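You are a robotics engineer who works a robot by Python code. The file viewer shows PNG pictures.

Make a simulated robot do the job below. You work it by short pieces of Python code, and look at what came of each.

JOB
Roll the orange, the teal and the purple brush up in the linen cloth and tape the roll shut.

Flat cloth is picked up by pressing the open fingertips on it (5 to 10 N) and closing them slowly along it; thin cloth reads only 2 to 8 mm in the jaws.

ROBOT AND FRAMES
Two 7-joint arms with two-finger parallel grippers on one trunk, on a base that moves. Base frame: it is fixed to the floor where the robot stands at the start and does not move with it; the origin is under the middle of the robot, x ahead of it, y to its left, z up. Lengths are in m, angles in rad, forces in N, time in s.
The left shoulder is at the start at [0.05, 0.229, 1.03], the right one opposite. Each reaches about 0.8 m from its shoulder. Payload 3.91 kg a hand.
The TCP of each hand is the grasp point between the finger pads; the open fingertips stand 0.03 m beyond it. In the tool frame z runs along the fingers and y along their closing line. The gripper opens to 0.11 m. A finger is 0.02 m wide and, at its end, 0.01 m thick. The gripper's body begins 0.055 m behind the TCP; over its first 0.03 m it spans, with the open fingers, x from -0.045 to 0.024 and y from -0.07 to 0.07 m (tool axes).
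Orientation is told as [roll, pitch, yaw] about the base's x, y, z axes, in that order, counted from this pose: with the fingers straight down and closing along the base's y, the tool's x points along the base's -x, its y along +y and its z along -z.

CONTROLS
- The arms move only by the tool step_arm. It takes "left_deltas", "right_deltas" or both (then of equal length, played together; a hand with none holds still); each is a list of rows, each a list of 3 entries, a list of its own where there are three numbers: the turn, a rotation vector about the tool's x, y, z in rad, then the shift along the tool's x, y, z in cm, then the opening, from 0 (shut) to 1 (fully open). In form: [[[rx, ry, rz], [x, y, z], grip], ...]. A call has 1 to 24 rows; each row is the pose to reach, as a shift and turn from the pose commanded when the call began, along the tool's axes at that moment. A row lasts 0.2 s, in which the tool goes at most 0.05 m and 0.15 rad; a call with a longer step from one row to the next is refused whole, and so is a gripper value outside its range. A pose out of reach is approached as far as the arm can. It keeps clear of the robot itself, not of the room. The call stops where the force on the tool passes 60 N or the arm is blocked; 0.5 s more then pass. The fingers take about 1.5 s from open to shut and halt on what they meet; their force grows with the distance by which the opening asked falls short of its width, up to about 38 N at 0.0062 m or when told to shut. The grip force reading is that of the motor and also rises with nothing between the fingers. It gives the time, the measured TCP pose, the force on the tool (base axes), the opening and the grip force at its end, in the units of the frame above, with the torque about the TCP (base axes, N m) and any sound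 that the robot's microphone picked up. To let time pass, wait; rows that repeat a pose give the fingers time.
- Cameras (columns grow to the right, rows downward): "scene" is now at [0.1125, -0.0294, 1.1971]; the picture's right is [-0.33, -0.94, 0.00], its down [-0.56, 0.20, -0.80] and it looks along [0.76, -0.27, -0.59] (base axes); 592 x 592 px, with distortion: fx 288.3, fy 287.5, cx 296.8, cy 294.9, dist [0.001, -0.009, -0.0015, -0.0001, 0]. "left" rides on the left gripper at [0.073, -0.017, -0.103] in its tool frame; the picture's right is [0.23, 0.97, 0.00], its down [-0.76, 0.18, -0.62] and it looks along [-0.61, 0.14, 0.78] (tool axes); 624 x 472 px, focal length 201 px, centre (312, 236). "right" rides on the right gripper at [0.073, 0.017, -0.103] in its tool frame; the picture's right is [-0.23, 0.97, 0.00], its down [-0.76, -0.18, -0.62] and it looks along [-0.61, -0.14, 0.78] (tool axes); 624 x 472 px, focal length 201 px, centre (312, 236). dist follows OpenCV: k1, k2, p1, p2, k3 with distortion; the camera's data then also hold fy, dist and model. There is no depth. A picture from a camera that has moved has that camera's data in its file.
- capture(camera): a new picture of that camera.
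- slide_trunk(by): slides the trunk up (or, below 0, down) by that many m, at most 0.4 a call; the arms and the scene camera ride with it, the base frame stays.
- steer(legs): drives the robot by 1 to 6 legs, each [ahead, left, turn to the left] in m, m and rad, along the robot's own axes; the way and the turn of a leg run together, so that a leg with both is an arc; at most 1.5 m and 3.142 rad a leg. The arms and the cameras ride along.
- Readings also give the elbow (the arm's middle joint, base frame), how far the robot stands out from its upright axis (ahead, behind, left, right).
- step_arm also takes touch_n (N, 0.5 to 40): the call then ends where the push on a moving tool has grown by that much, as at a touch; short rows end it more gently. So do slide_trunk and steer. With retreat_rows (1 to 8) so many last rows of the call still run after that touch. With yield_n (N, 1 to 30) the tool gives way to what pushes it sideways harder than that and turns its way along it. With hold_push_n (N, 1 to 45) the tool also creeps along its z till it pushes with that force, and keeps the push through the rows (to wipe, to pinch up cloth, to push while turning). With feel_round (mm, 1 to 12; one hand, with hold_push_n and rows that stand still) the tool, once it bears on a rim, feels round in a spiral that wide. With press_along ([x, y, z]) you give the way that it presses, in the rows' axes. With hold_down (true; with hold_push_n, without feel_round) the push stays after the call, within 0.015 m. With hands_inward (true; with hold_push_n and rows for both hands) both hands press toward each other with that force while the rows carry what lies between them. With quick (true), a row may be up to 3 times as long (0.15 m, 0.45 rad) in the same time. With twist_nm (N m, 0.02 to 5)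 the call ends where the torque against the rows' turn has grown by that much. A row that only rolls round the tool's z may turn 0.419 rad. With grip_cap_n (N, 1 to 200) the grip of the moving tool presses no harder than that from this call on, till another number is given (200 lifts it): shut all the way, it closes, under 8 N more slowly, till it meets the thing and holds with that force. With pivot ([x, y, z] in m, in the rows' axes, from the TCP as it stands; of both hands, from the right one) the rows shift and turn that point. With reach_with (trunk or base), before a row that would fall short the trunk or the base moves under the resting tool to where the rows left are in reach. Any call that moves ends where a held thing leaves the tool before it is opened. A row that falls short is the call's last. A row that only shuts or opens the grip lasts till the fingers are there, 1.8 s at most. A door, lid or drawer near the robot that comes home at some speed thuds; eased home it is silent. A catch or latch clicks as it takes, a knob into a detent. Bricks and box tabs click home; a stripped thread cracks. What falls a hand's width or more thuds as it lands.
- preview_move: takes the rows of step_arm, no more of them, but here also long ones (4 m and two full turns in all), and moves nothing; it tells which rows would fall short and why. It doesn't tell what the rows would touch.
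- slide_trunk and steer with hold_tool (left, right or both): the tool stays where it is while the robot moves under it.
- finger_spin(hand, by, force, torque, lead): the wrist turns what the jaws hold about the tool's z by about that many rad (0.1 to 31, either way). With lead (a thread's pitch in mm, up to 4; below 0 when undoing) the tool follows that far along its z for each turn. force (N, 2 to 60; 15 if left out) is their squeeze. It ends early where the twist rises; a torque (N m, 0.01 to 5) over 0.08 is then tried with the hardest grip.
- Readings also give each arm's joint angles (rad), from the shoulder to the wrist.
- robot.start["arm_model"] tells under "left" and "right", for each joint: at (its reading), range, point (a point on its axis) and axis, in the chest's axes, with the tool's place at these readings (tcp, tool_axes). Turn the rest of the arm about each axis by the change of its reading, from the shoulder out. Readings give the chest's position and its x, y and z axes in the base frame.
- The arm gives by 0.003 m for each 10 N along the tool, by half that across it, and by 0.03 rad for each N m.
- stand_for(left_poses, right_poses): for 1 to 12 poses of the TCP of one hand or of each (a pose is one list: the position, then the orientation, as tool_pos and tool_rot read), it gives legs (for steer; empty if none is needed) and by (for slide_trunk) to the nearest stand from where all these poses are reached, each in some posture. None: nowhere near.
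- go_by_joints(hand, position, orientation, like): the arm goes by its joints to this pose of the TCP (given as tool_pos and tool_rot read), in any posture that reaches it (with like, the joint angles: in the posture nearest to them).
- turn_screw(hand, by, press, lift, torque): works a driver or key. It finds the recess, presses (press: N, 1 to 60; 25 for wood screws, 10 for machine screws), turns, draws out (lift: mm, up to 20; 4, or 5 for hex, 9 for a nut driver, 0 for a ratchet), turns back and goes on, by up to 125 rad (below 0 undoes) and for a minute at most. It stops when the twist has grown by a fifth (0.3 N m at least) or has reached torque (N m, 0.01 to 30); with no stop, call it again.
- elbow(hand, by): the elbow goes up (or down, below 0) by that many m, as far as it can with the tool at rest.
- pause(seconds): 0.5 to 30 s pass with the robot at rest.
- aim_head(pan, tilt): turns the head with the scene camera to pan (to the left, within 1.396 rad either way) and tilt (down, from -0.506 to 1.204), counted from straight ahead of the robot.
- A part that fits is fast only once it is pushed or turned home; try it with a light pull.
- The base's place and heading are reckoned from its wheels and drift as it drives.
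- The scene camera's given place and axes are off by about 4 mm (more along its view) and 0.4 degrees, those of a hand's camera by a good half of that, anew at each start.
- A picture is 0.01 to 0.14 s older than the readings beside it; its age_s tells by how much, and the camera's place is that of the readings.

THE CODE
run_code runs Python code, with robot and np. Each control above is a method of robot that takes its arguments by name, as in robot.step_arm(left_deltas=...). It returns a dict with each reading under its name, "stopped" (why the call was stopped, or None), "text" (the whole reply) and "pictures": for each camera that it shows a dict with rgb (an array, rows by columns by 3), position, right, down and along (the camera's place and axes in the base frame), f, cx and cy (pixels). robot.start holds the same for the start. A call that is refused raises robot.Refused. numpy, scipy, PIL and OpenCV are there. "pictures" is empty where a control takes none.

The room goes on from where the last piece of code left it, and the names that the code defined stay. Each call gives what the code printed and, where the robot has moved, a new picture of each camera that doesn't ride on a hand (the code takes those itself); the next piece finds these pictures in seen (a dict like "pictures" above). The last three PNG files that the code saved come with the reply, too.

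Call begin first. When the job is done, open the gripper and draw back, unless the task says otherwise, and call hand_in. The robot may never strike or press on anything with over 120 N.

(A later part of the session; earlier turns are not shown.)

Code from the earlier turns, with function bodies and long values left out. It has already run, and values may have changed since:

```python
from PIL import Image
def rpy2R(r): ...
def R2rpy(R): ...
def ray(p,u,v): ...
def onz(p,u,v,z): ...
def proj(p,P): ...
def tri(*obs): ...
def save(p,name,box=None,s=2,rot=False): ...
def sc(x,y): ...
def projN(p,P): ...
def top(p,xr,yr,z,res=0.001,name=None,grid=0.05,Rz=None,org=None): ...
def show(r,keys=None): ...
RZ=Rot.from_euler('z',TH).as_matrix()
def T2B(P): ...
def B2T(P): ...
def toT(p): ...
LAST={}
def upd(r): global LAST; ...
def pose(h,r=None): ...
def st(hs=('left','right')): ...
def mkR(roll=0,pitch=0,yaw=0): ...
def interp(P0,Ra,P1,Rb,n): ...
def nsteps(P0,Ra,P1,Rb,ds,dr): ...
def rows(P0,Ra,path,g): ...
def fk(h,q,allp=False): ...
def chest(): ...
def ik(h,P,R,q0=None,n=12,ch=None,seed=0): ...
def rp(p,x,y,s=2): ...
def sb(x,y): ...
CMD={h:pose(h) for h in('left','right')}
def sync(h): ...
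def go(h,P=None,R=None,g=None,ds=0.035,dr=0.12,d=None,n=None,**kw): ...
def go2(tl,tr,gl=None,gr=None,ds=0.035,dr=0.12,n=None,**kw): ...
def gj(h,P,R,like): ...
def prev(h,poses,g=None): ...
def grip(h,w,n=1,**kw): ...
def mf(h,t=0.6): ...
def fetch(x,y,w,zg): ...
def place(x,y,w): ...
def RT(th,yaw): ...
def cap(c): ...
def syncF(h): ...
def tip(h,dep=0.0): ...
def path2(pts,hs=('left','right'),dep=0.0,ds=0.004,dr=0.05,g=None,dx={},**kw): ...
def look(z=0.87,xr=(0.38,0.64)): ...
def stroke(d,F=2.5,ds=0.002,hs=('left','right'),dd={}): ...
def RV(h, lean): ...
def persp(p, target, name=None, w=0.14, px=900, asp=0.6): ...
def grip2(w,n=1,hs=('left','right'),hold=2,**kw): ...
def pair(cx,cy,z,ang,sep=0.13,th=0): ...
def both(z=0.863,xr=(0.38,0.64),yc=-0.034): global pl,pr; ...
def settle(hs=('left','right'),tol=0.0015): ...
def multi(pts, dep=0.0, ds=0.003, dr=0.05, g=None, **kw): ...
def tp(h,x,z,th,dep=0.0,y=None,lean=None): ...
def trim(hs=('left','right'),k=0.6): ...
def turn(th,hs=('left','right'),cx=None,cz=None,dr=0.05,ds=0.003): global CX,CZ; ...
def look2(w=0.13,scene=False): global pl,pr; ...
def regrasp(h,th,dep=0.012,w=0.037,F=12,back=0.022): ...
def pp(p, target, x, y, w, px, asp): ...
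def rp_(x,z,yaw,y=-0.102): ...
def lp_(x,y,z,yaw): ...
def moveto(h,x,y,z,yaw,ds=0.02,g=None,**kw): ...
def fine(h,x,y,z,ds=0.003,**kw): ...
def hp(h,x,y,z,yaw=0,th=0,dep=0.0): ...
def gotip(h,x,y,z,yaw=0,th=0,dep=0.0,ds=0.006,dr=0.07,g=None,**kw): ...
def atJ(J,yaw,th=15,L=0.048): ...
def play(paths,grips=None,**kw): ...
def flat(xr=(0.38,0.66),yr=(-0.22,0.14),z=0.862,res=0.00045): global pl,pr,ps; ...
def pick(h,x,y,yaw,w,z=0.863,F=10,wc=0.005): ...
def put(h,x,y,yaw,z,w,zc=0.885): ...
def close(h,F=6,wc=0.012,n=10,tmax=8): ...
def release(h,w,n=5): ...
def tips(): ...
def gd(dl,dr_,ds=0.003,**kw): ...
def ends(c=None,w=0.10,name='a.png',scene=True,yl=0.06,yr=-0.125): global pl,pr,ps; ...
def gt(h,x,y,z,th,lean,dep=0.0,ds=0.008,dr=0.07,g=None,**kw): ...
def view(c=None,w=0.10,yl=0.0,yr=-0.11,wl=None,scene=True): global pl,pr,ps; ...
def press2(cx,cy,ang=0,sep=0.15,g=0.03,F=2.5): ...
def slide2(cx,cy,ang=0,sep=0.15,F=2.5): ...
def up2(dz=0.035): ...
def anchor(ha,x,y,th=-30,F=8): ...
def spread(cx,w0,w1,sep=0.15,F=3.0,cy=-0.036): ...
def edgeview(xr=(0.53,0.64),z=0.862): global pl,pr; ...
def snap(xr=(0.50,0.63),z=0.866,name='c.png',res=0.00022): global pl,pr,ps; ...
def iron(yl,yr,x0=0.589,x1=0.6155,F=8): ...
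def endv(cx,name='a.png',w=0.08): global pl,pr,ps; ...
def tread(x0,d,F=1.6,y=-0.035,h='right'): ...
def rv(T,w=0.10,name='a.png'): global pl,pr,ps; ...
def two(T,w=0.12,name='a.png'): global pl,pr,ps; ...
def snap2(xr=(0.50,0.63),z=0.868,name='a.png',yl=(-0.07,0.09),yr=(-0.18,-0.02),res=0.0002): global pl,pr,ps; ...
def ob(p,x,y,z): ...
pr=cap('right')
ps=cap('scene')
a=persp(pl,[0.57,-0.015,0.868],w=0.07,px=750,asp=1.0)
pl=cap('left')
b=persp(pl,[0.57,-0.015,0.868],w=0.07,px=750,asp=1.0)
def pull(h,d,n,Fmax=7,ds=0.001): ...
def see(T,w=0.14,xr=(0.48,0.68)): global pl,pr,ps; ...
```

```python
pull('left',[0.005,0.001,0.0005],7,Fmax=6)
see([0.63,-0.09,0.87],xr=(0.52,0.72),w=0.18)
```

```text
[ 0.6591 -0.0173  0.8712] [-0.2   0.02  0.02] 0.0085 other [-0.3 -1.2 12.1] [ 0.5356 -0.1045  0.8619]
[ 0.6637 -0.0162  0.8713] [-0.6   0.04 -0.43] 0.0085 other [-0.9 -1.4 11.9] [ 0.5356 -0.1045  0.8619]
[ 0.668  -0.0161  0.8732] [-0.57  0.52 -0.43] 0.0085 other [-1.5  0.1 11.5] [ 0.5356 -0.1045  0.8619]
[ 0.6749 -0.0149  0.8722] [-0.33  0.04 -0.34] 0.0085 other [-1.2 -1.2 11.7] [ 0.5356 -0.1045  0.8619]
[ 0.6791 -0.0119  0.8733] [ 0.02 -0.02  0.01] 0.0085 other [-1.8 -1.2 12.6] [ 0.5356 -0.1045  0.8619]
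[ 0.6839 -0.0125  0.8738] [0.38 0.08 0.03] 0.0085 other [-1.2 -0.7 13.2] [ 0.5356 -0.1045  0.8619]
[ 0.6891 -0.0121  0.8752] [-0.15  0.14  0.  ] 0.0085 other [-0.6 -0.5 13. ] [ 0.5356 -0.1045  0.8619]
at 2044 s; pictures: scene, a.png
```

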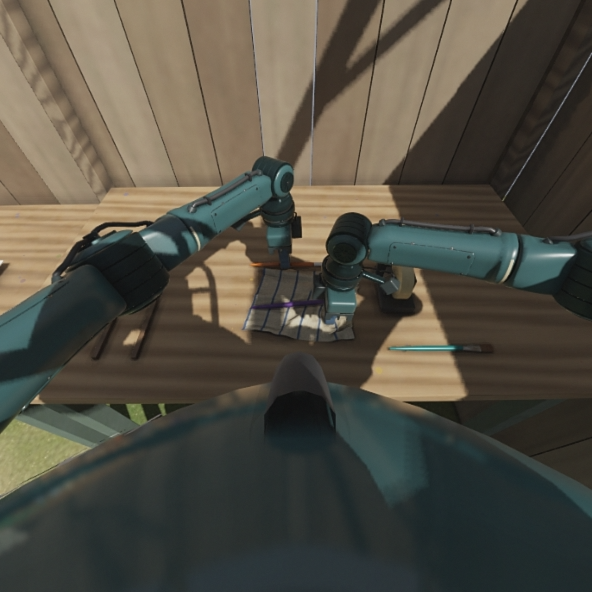

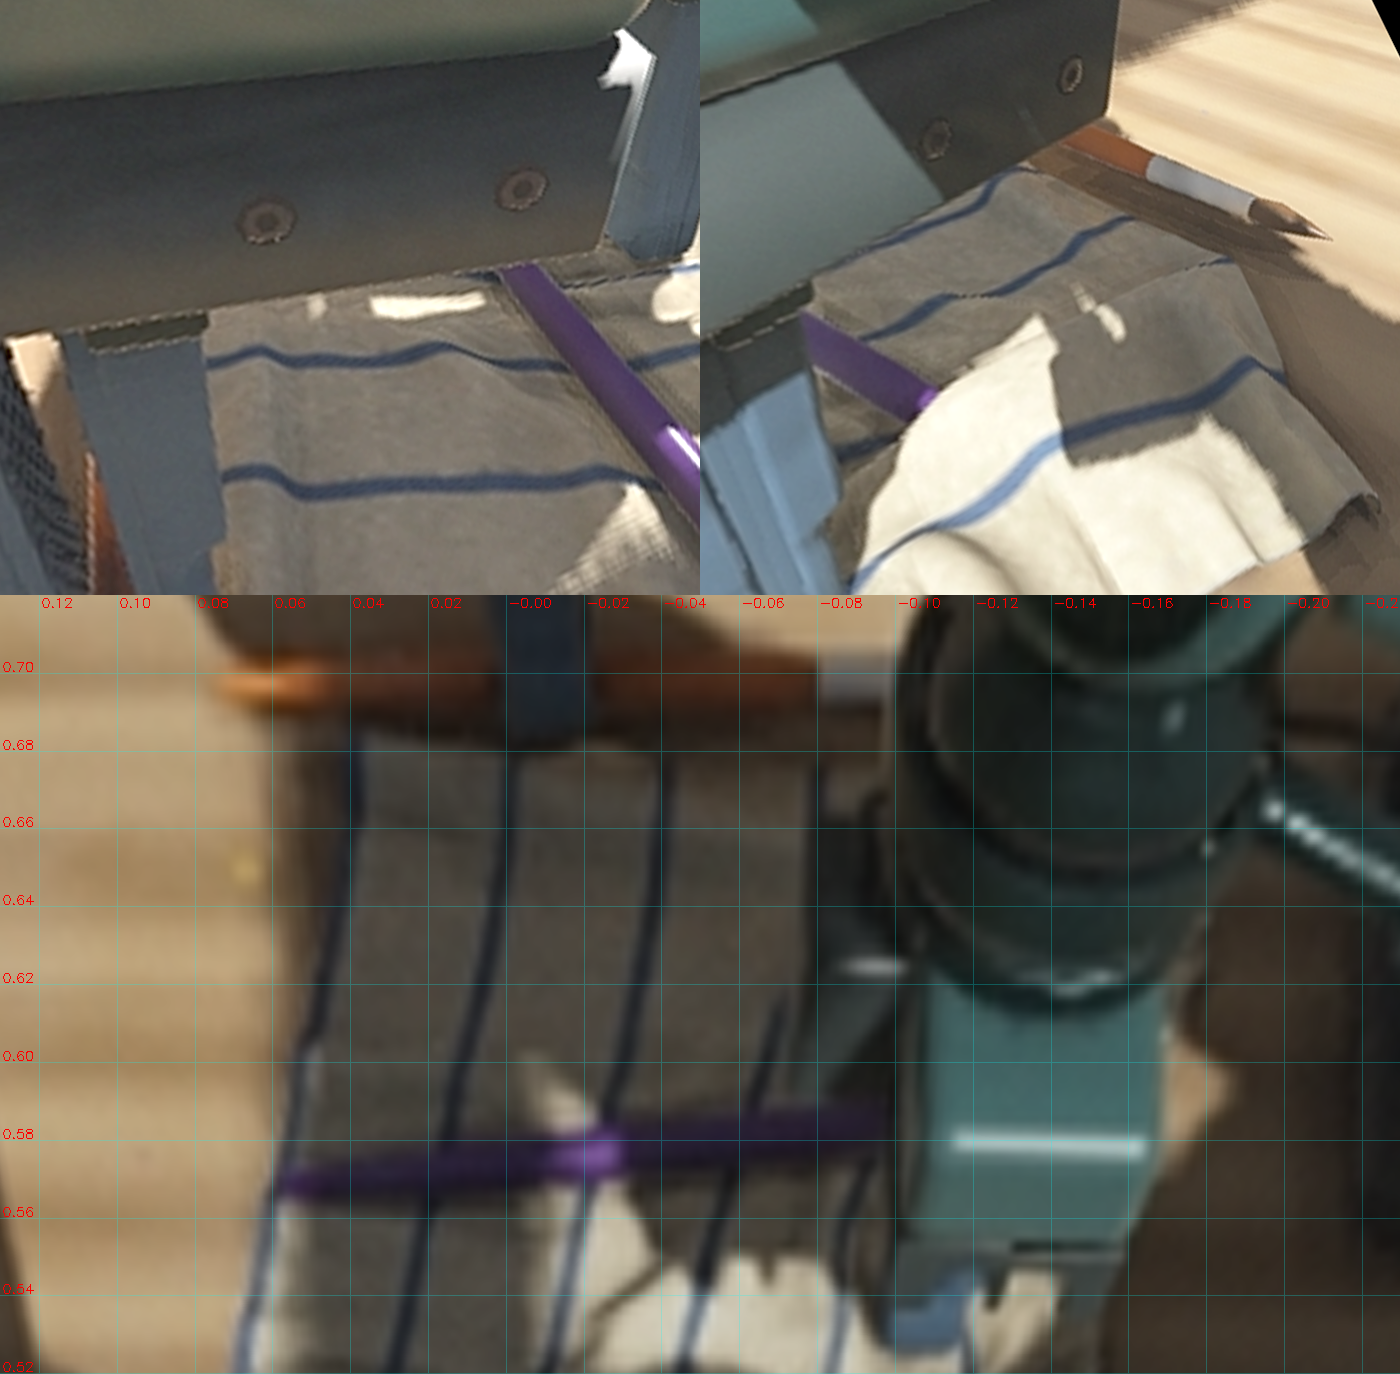

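```python
go('left',d=[0,0,0.03],ds=0.006)
gt('left',0.68,0.22,0.905,0,4,ds=0.015)
gt('left',0.68,0.22,0.875,0,4,ds=0.005);trim(['left'],0.7)
go('left',d=[0,0,0.8645-tip('left')[2]],ds=0.0015,touch_n=2);print(tip('left'))
release('left',0.016,n=6);go('left',d=[0,0,0.04],ds=0.006)
pl=cap('left');top(pl,(0.63,0.73),(0.10,0.32),0.865,res=0.0002,grid=0.01,name='b.png')
gt('left',0.58,-0.02,0.92,0,5,ds=0.02,g=0.06);settle(['left'])
pl=cap('left');top(pl,(0.53,0.63),(-0.12,0.08),0.867,res=0.0002,grid=0.01,name='a.png');st()
```

```text
STOP: stopped in row 7 (left hand): the force on the tool changed by as much as was asked; the c
[0.6805 0.2204 0.8657]
left pos [ 0.5785 -0.0162  0.9485] rpy [ 0.    -0.092 -1.576] F [ 0.2 -0.3 -0.2] M [ 0.   -0.01 -0.03] open 0.0602 gf 0.1
right pos [ 0.5356 -0.1064  0.8918] rpy [ 0.003 -0.062  1.57 ] F [-1.1 -1.7 12. ] M [-0.16  0.05 -0.01] open 0.0001 gf 29.8
  t 2060.1 stopped None
at 2060 s; pictures: scene, b.png, a.png
```

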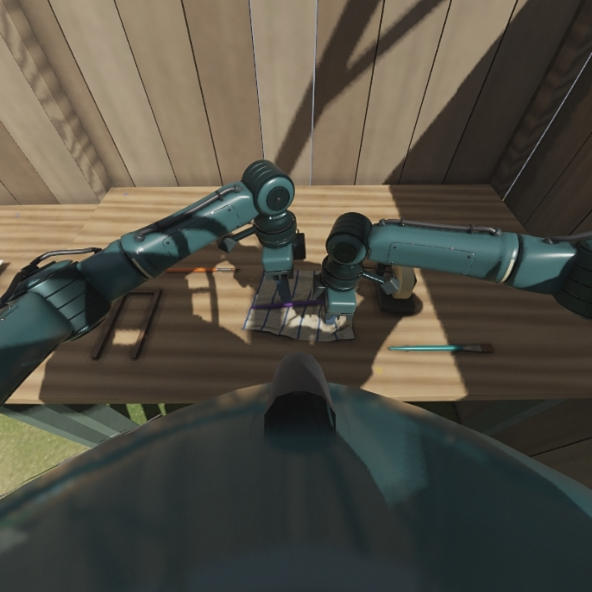

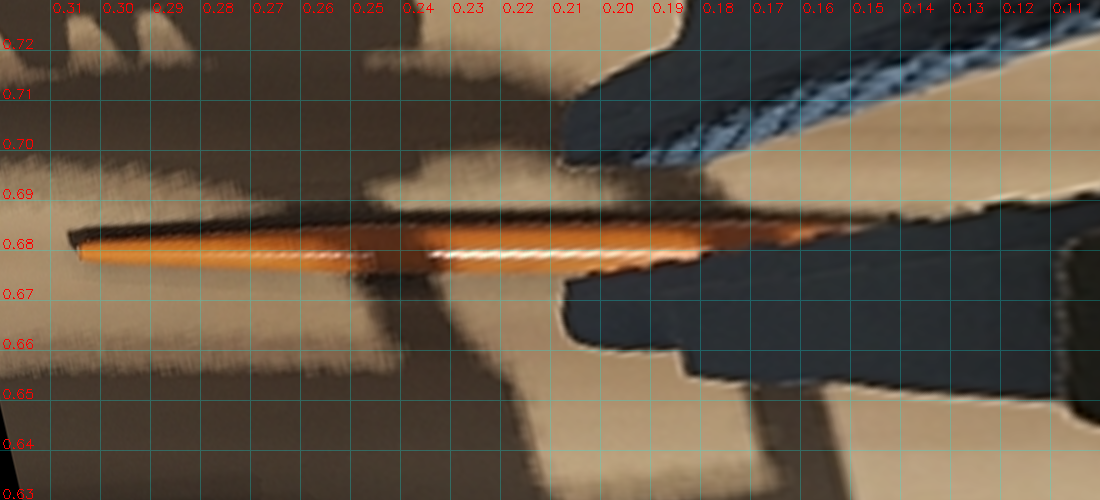

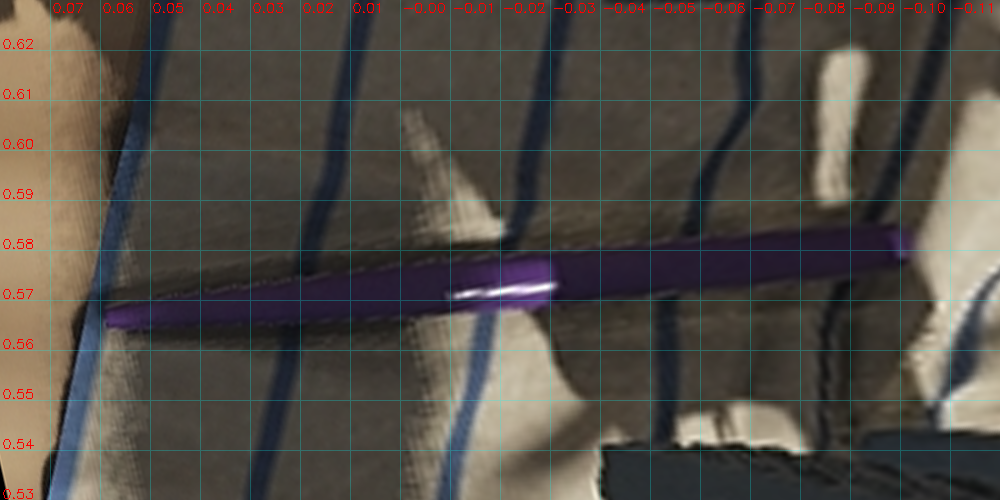

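```python
gt('left',0.5735,-0.02,0.89,0,5,ds=0.008,g=0.021);settle(['left']);trim(['left'],0.7)
fine('left',0.5735,-0.02,0.875,ds=0.003,touch_n=3)
fine('left',0.5735,-0.02,0.8645,ds=0.0015,touch_n=3);print(tip('left'))
close('left',F=25,wc=0.0,n=8)
grip('left',0.0,n=2,grip_cap_n=200);settle(['left'])
go('left',d=[0,0,0.006],ds=0.002);st()
pull('left',[0.006,0,0],9,Fmax=6)
see([0.61,-0.09,0.87],xr=(0.50,0.70),w=0.16)
```

```text
[ 0.5715 -0.0218  0.8653]
closed left 0.0107 19.7 [ 0.7 -0.5 -0.9]
left pos [ 0.572  -0.0173  0.9012] rpy [-0.004 -0.091 -1.577] F [0.  0.3 0.1] M [0.05 0.   0.  ] open 0.0106 gf 34.0
right pos [ 0.5356 -0.1064  0.8918] rpy [ 0.003 -0.062  1.57 ] F [-0.9 -1.7 13.3] M [-0.15  0.01 -0.03] open 0.0001 gf 29.4
  t 2070.8 stopped None
[ 0.5794 -0.0223  0.871 ] [-0.24 -0.15 -0.57] 0.0106 other [ 0.7 -1.7 12. ] [ 0.5355 -0.1046  0.8619]
[ 0.5854 -0.0199  0.8705] [-0.45  0.14 -0.32] 0.0106 other [-0.4 -2.4 11.8] [ 0.5355 -0.1046  0.8619]
[ 0.5911 -0.0197  0.8708] [-1.09  0.07 -0.37] 0.0106 other [-0.5 -0.4 11.8] [ 0.5356 -0.1045  0.8619]
[ 0.5955 -0.0213  0.8709] [-0.52  0.39 -0.18] 0.0106 other [ 0.3 -1.  12.6] [ 0.5356 -0.1045  0.8619]
[ 0.6022 -0.0198  0.87  ] [-0.23  0.04 -0.25] 0.0106 other [-0.4 -1.6 13. ] [ 0.5356 -0.1045  0.8619]
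[ 0.6078 -0.0203  0.8707] [-0.37  0.11  0.  ] 0.0106 other [ 0.5 -1.6 12.6] [ 0.5356 -0.1045  0.8619]
[ 0.6141 -0.0208  0.8709] [-0.11  0.41 -0.41] 0.0106 other [-1.1 -1.  12.7] [ 0.5356 -0.1045  0.8619]
[ 0.6197 -0.0206  0.8712] [0.04 0.04 0.02] 0.0106 other [-0.1 -1.9 12.5] [ 0.5356 -0.1045  0.8619]
[ 0.6282 -0.0222  0.8709] [-0.19 -0.07 -0.2 ] 0.0106 other [-0.9 -2.2 13.2] [ 0.5356 -0.1045  0.8619]
at 2092 s; pictures: scene, a.png
```

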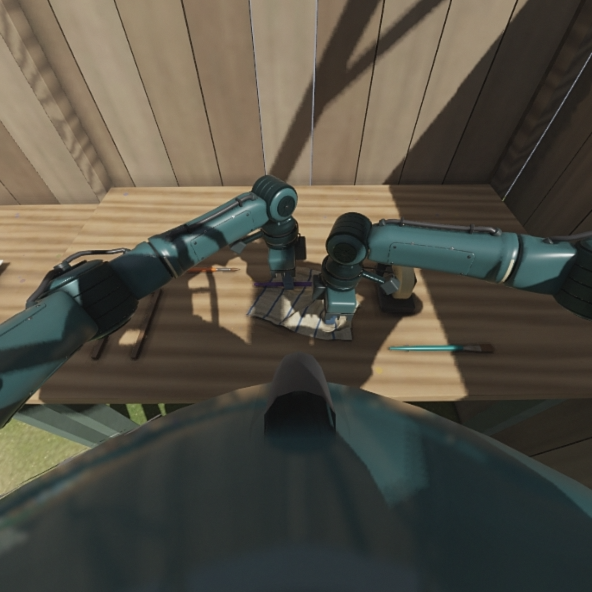

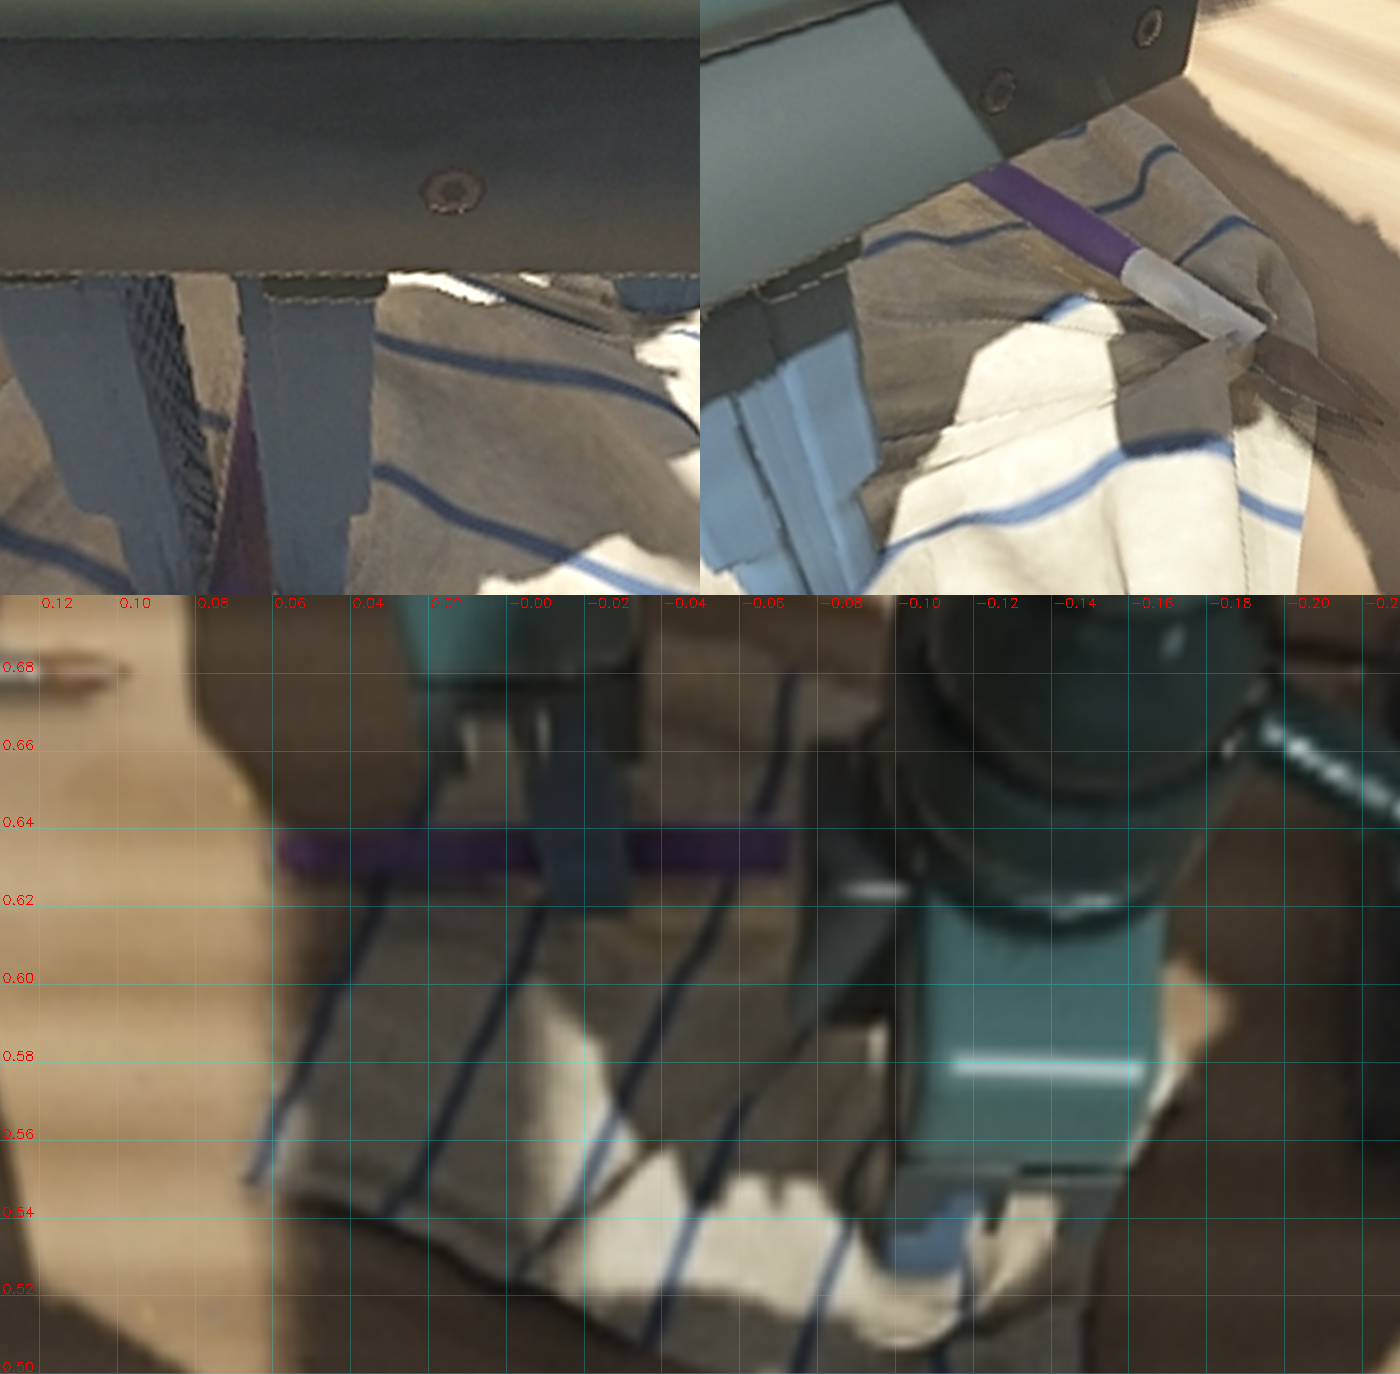

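```python
pull('left',[0.005,0.0005,0.002],7,Fmax=6)
see([0.63,-0.10,0.875],xr=(0.50,0.70),w=0.17)
```

```text
[ 0.6318 -0.0214  0.8726] [ 0.22 -0.07 -0.18] 0.0106 other [-1.1 -1.1 12.1] [ 0.5356 -0.1045  0.8619]
[ 0.6361 -0.0201  0.8733] [ 0.11  0.26 -0.13] 0.0106 other [-0.1 -1.5 12.3] [ 0.5356 -0.1045  0.8619]
[ 0.6423 -0.0198  0.8784] [ 0.17 -0.06 -0.06] 0.0106 other [-0.1 -1.5 12.6] [ 0.5356 -0.1045  0.8619]
[ 0.6466 -0.0183  0.8778] [ 0.09 -0.23 -0.1 ] 0.0106 other [-0.1 -1.5 11.6] [ 0.5356 -0.1045  0.8619]
[ 0.6515 -0.0187  0.8796] [-0.29  0.06  0.31] 0.0106 other [-0.3 -1.4 12.8] [ 0.5356 -0.1045  0.8619]
[ 0.657  -0.0184  0.8806] [-0.38  0.31 -0.27] 0.0106 other [-0.3 -1.7 12.5] [ 0.5356 -0.1045  0.8619]
[ 0.6617 -0.0181  0.8822] [-0.16  0.06 -0.22] 0.0106 other [-0.6 -1.7 13.5] [ 0.5356 -0.1045  0.8619]
at 2107 s; pictures: scene, a.png
```

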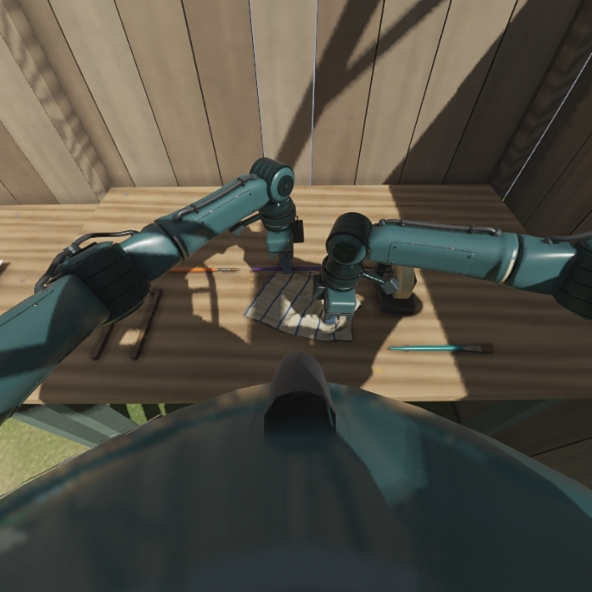

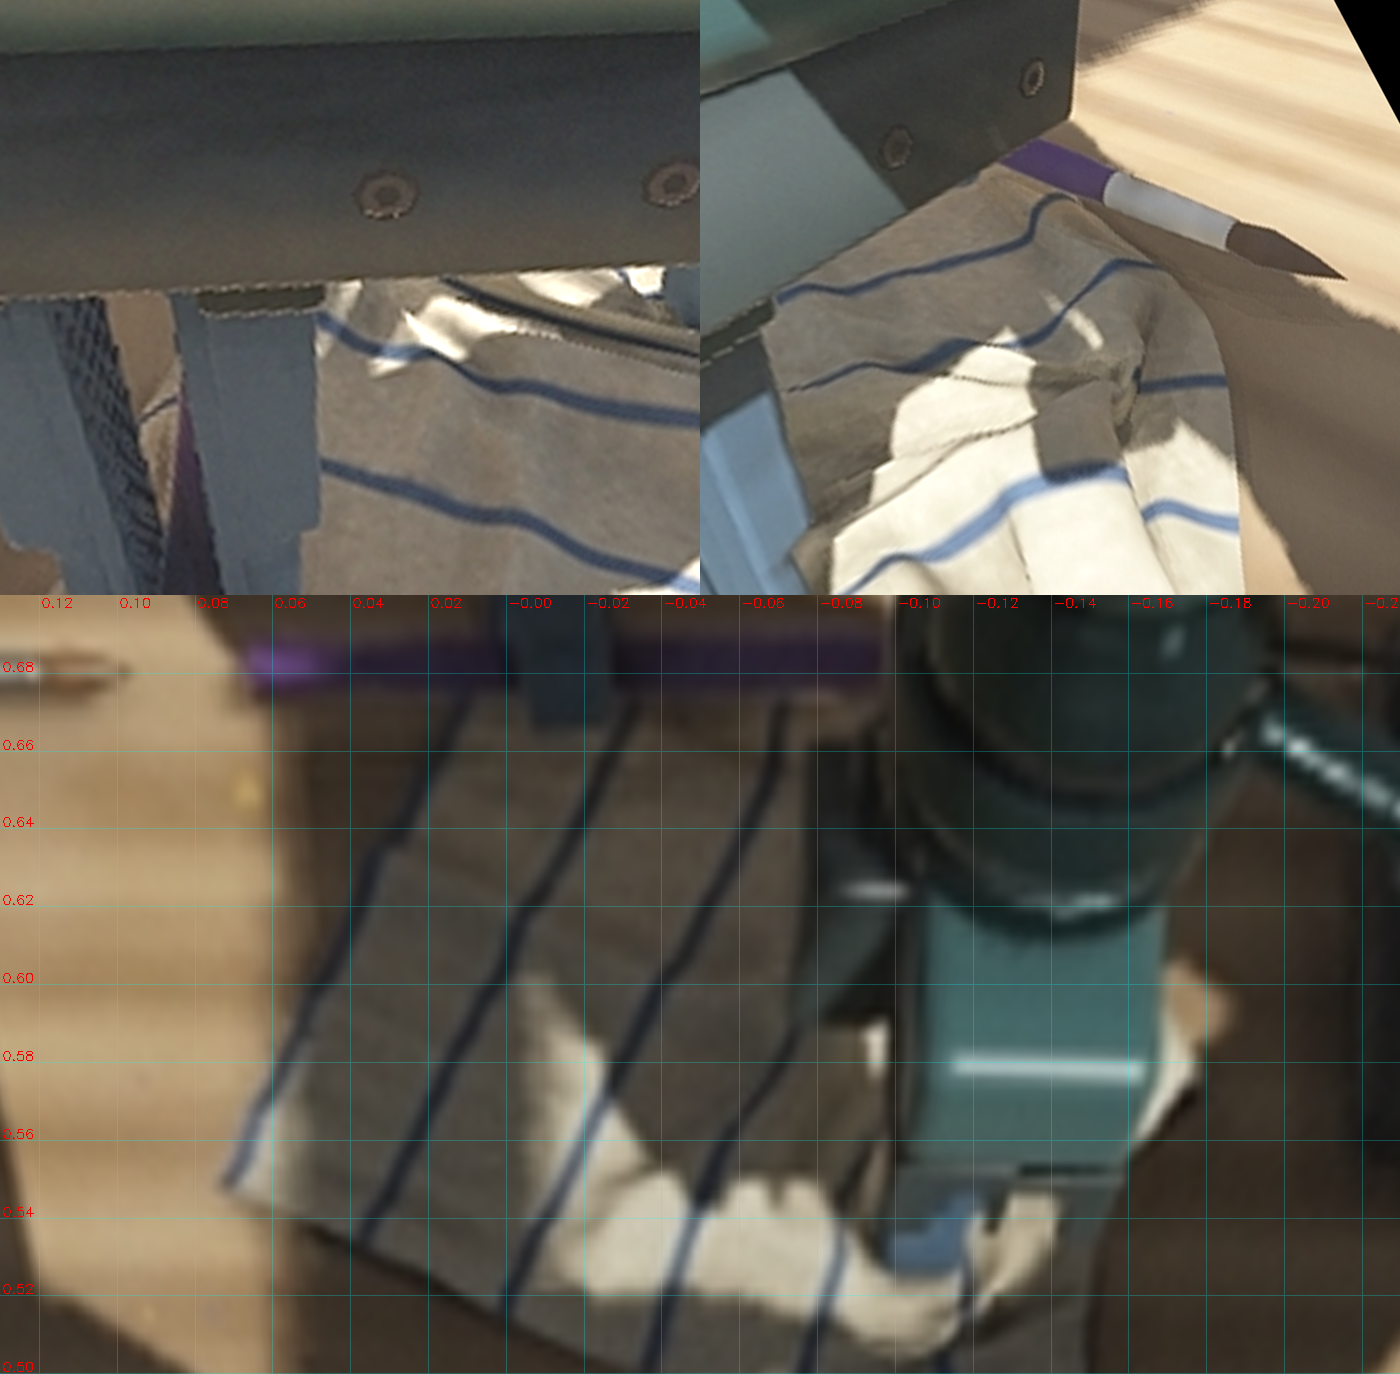

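```python
go('left',d=[0,0,0.025],ds=0.006)
gt('left',0.648,0.235,0.905,0,5,ds=0.015)
gt('left',0.648,0.235,0.875,0,5,ds=0.005);trim(['left'],0.7)
go('left',d=[0,0,0.8648-tip('left')[2]],ds=0.0015,touch_n=2);print(tip('left'))
release('left',0.017,n=6);go('left',d=[0,0,0.04],ds=0.006)
sync('right');go('right',d=[0,0,0.05],ds=0.006);sync('right')
go2(tp('left',0.57,0.96,0,y=0.10),tp('right',0.57,0.97,0,y=-0.16),ds=0.015,gl=0.9,gr=0.9,grip_cap_n=200);settle()
flat(xr=(0.44,0.74),yr=(-0.22,0.12),res=0.00043)
```

```text
[0.6485 0.2351 0.8642]
OFF right [-0.0006 -0.0005 -0.0063] 0.008
at 2125 s; pictures: scene, a.png, b.png
```

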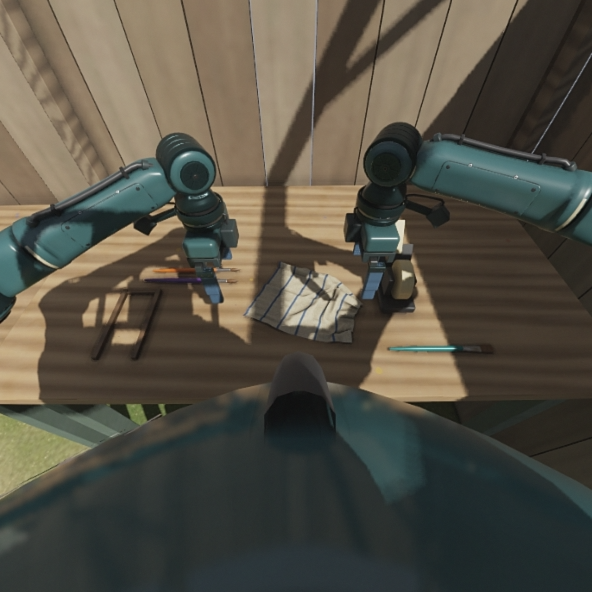

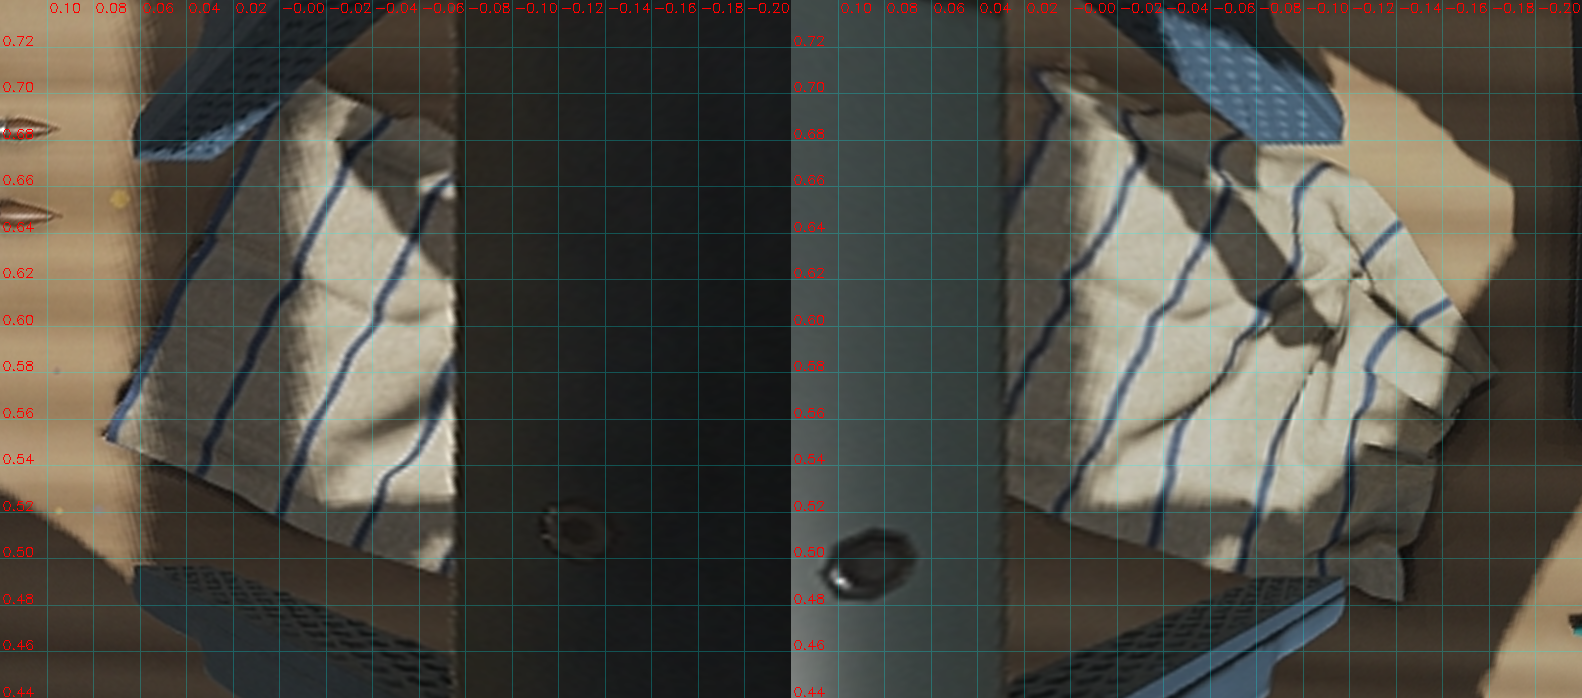

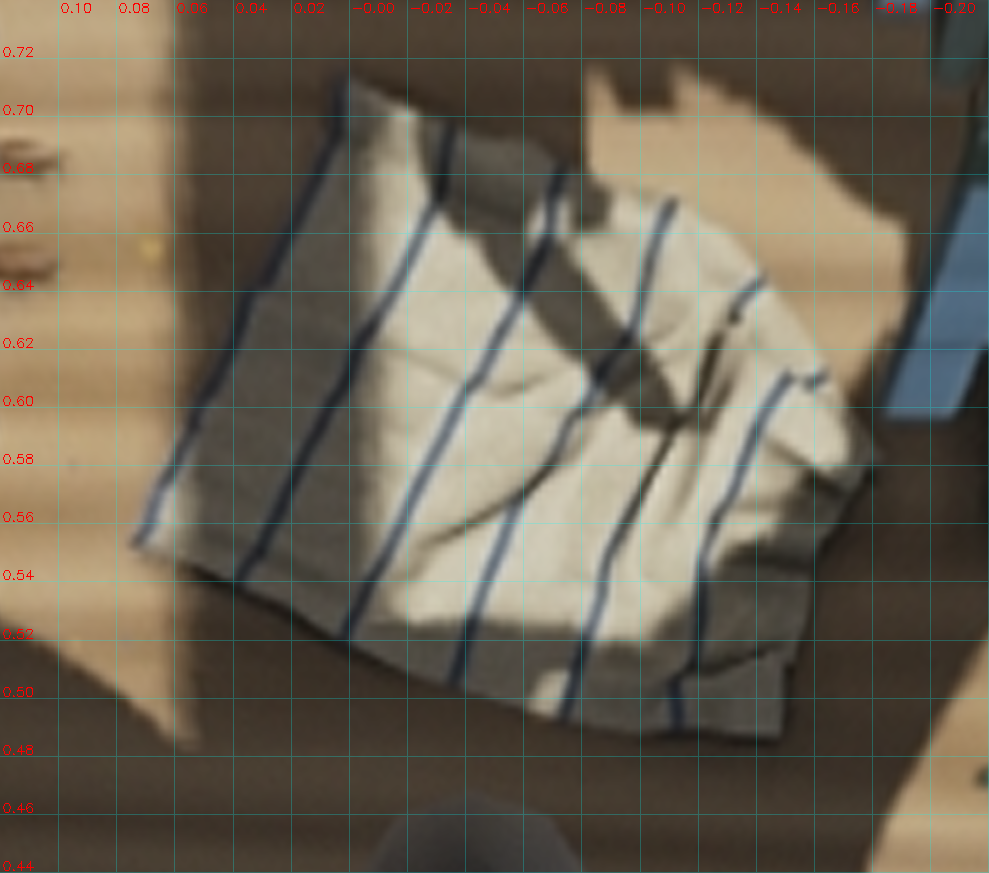

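```python
press2(0.531,-0.0175,ang=-19.4,sep=0.154,g=0.0,F=3)
slide2(0.485,-0.005,ang=-8,sep=0.154,F=3)
slide2(0.445,0.0,ang=2,sep=0.154,F=3)
up2(0.04)
go2(tp('left',0.52,0.96,0,y=0.06),tp('right',0.52,0.96,0,y=-0.12),ds=0.015,gl=0.95,gr=0.95,grip_cap_n=200);settle()
flat(xr=(0.40,0.68),yr=(-0.20,0.14),res=0.00043)
```

```text
at 2145 s; pictures: scene, a.png, b.png
```

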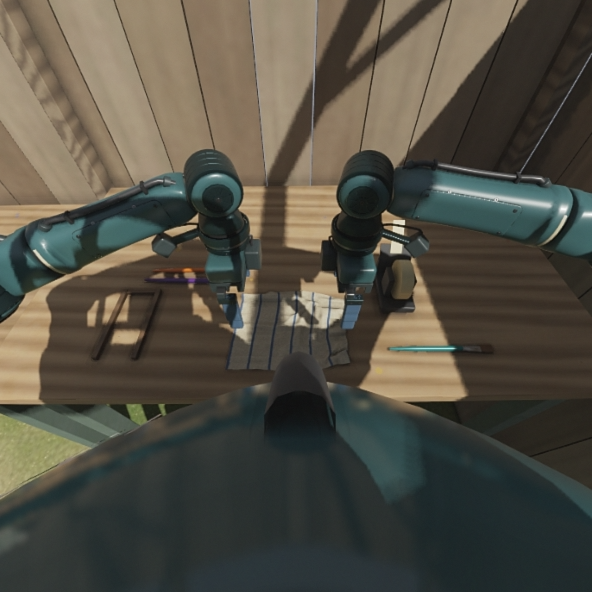

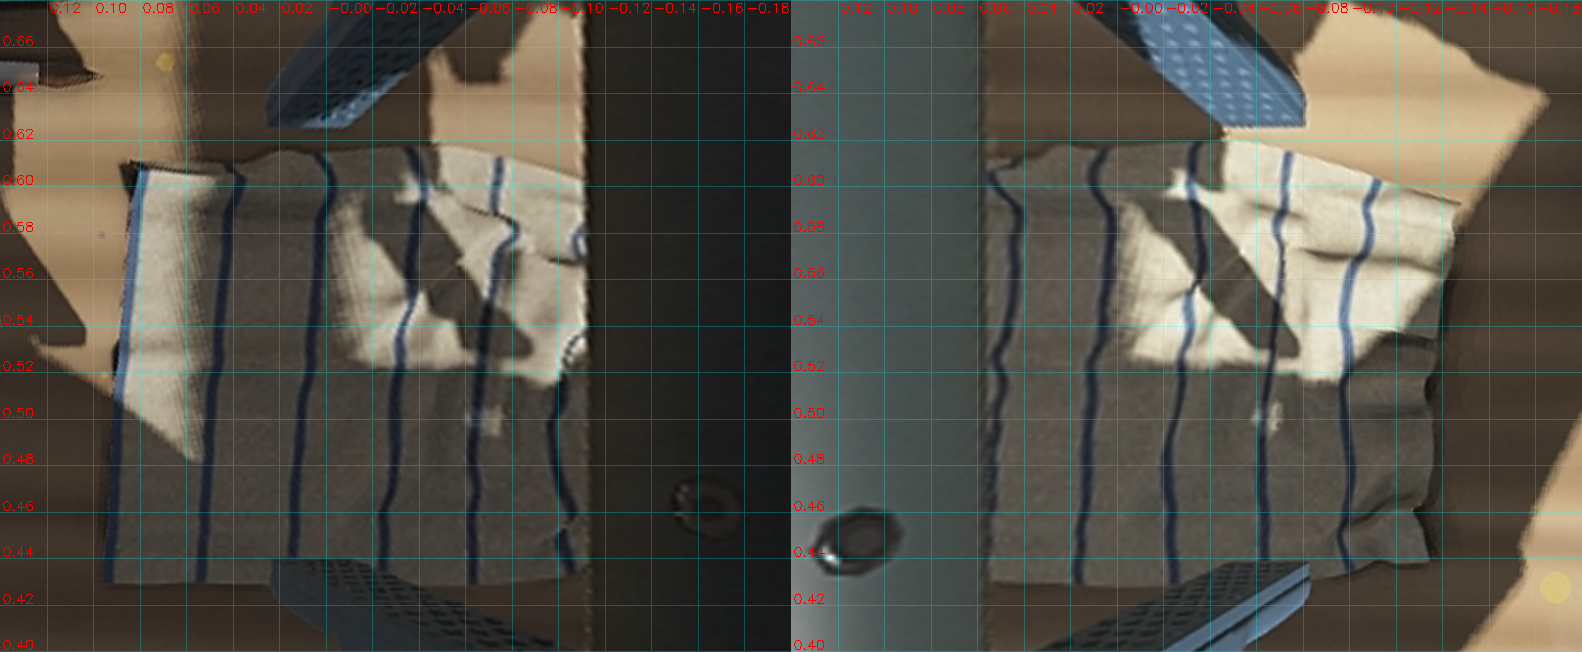

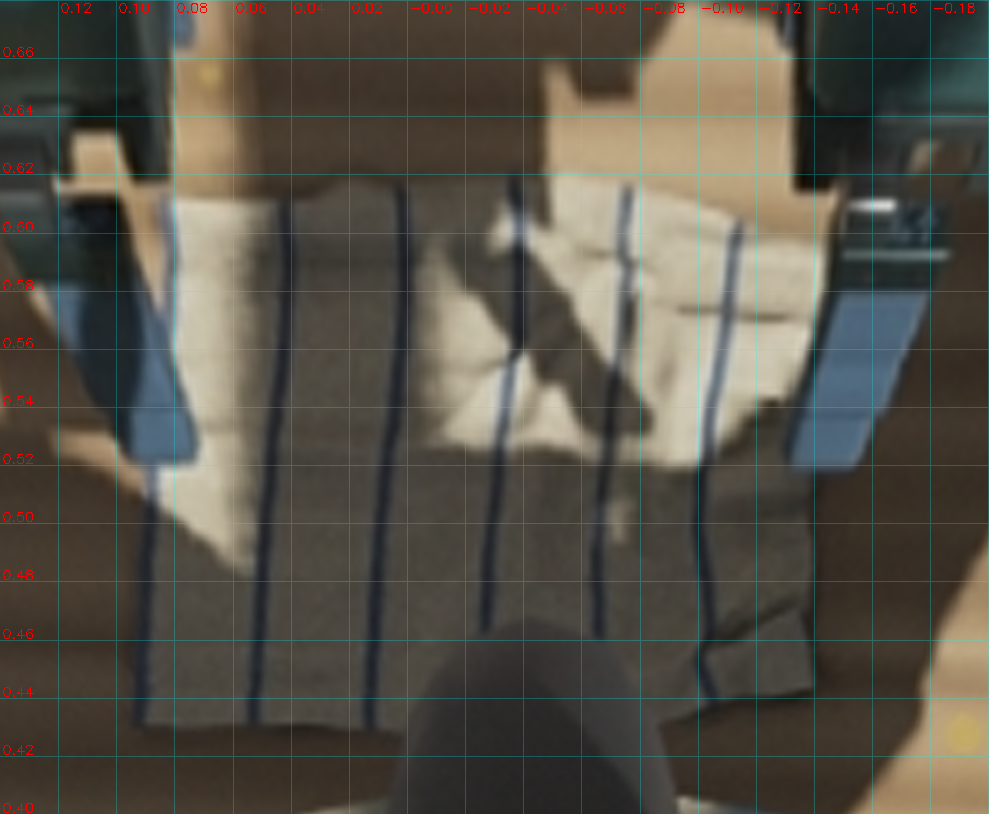

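```python
spread(0.488,0.075,0.108,sep=0.19,F=3.5,cy=-0.022)
spread(0.555,0.060,0.108,sep=0.19,F=3.5,cy=-0.022)
go2(tp('left',0.52,0.96,0,y=0.06),tp('right',0.52,0.96,0,y=-0.12),ds=0.015,gl=0.95,gr=0.95,grip_cap_n=200);settle()
flat(xr=(0.40,0.68),yr=(-0.20,0.14),res=0.00043)
```

```text
at 2169 s; pictures: scene, a.png, b.png
```

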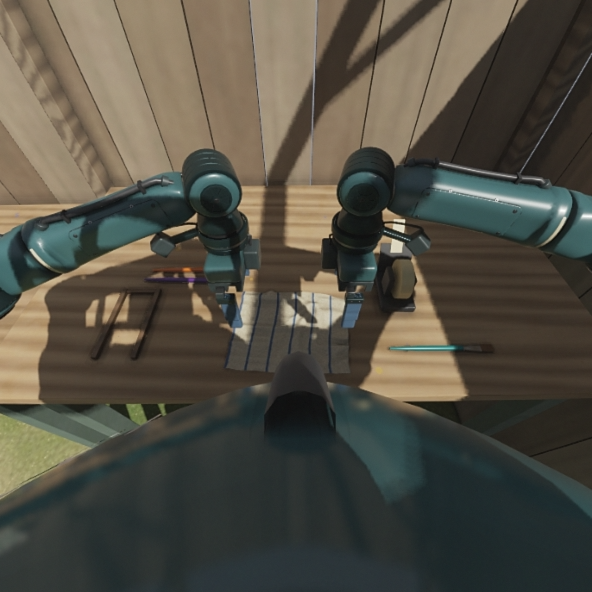

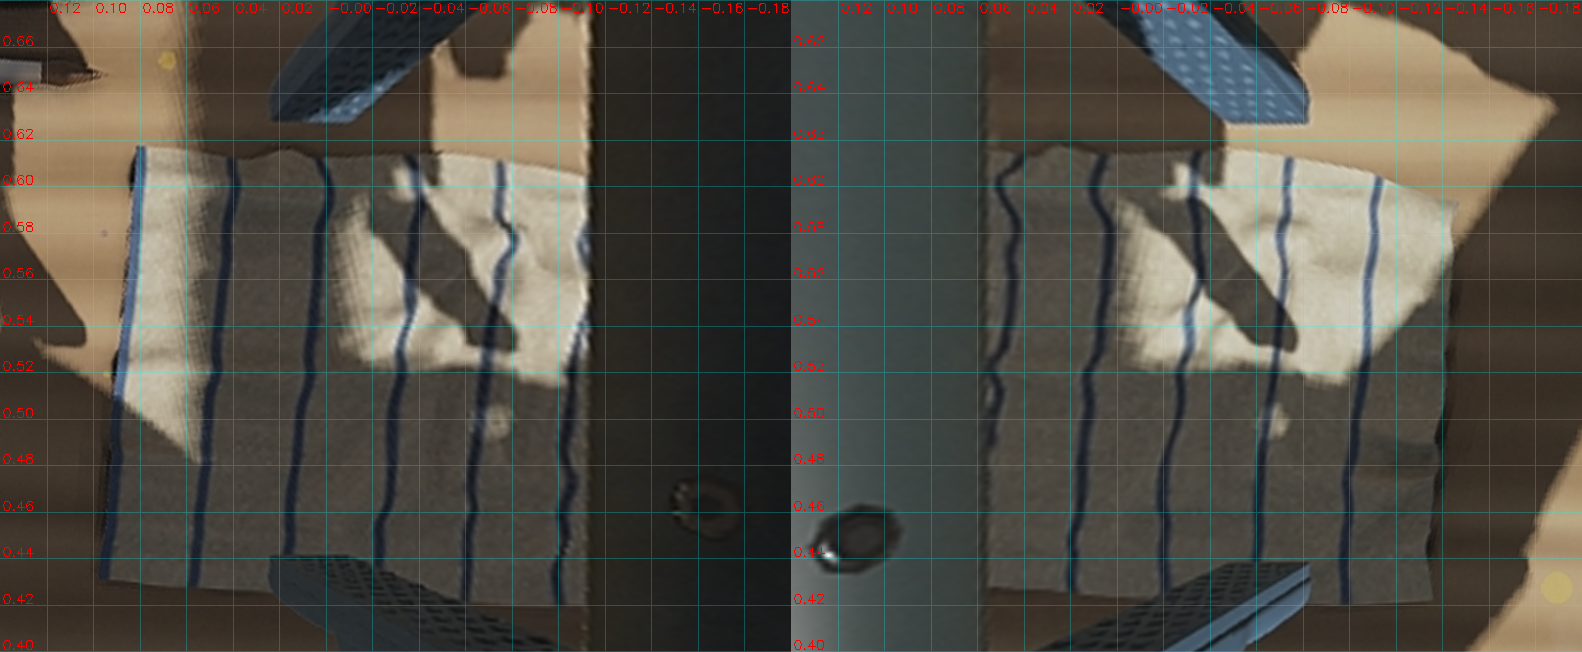

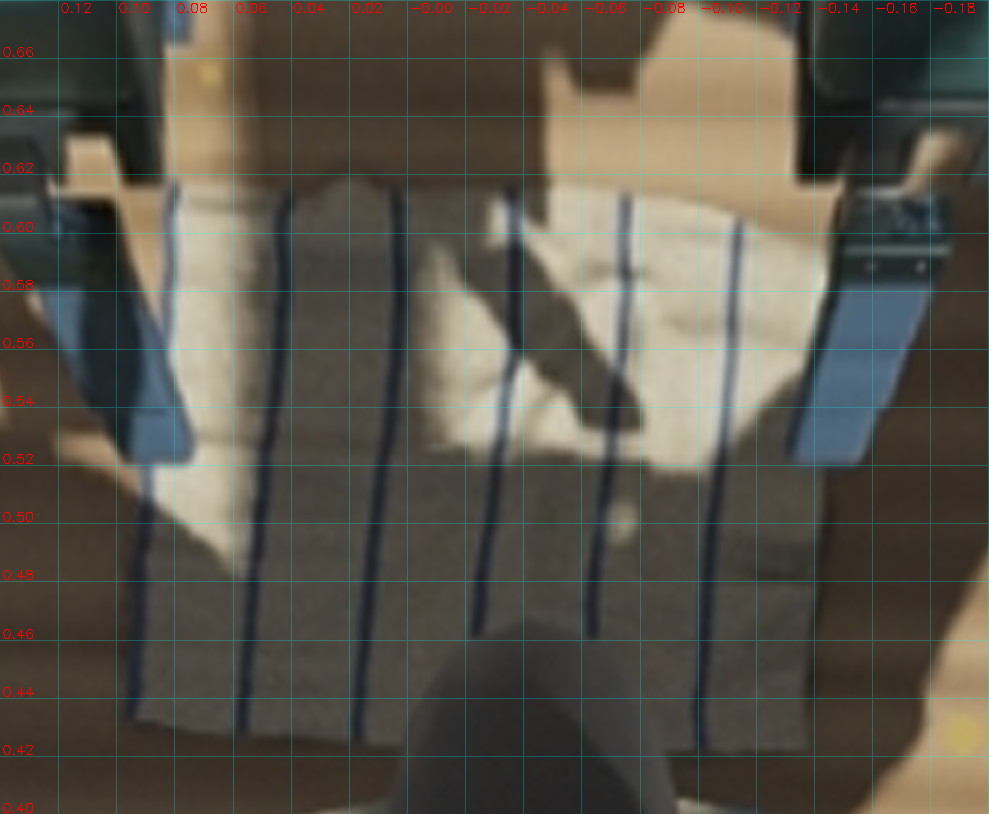

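```python
gt('right',0.59,-0.09,0.91,22,0,g=0.08)
pr=cap('right');a=persp(pr,[0.585,-0.10,0.863],w=0.13,px=750,asp=1.0)
gt('left',0.58,0.09,0.92,0,40,g=0.09)
pl=cap('left');b=persp(pl,[0.59,0.02,0.863],w=0.15,px=750,asp=1.0)
Image.fromarray(np.hstack([b,a])).save('a.png')
```

```text
at 2174 s; pictures: scene, a.png
```

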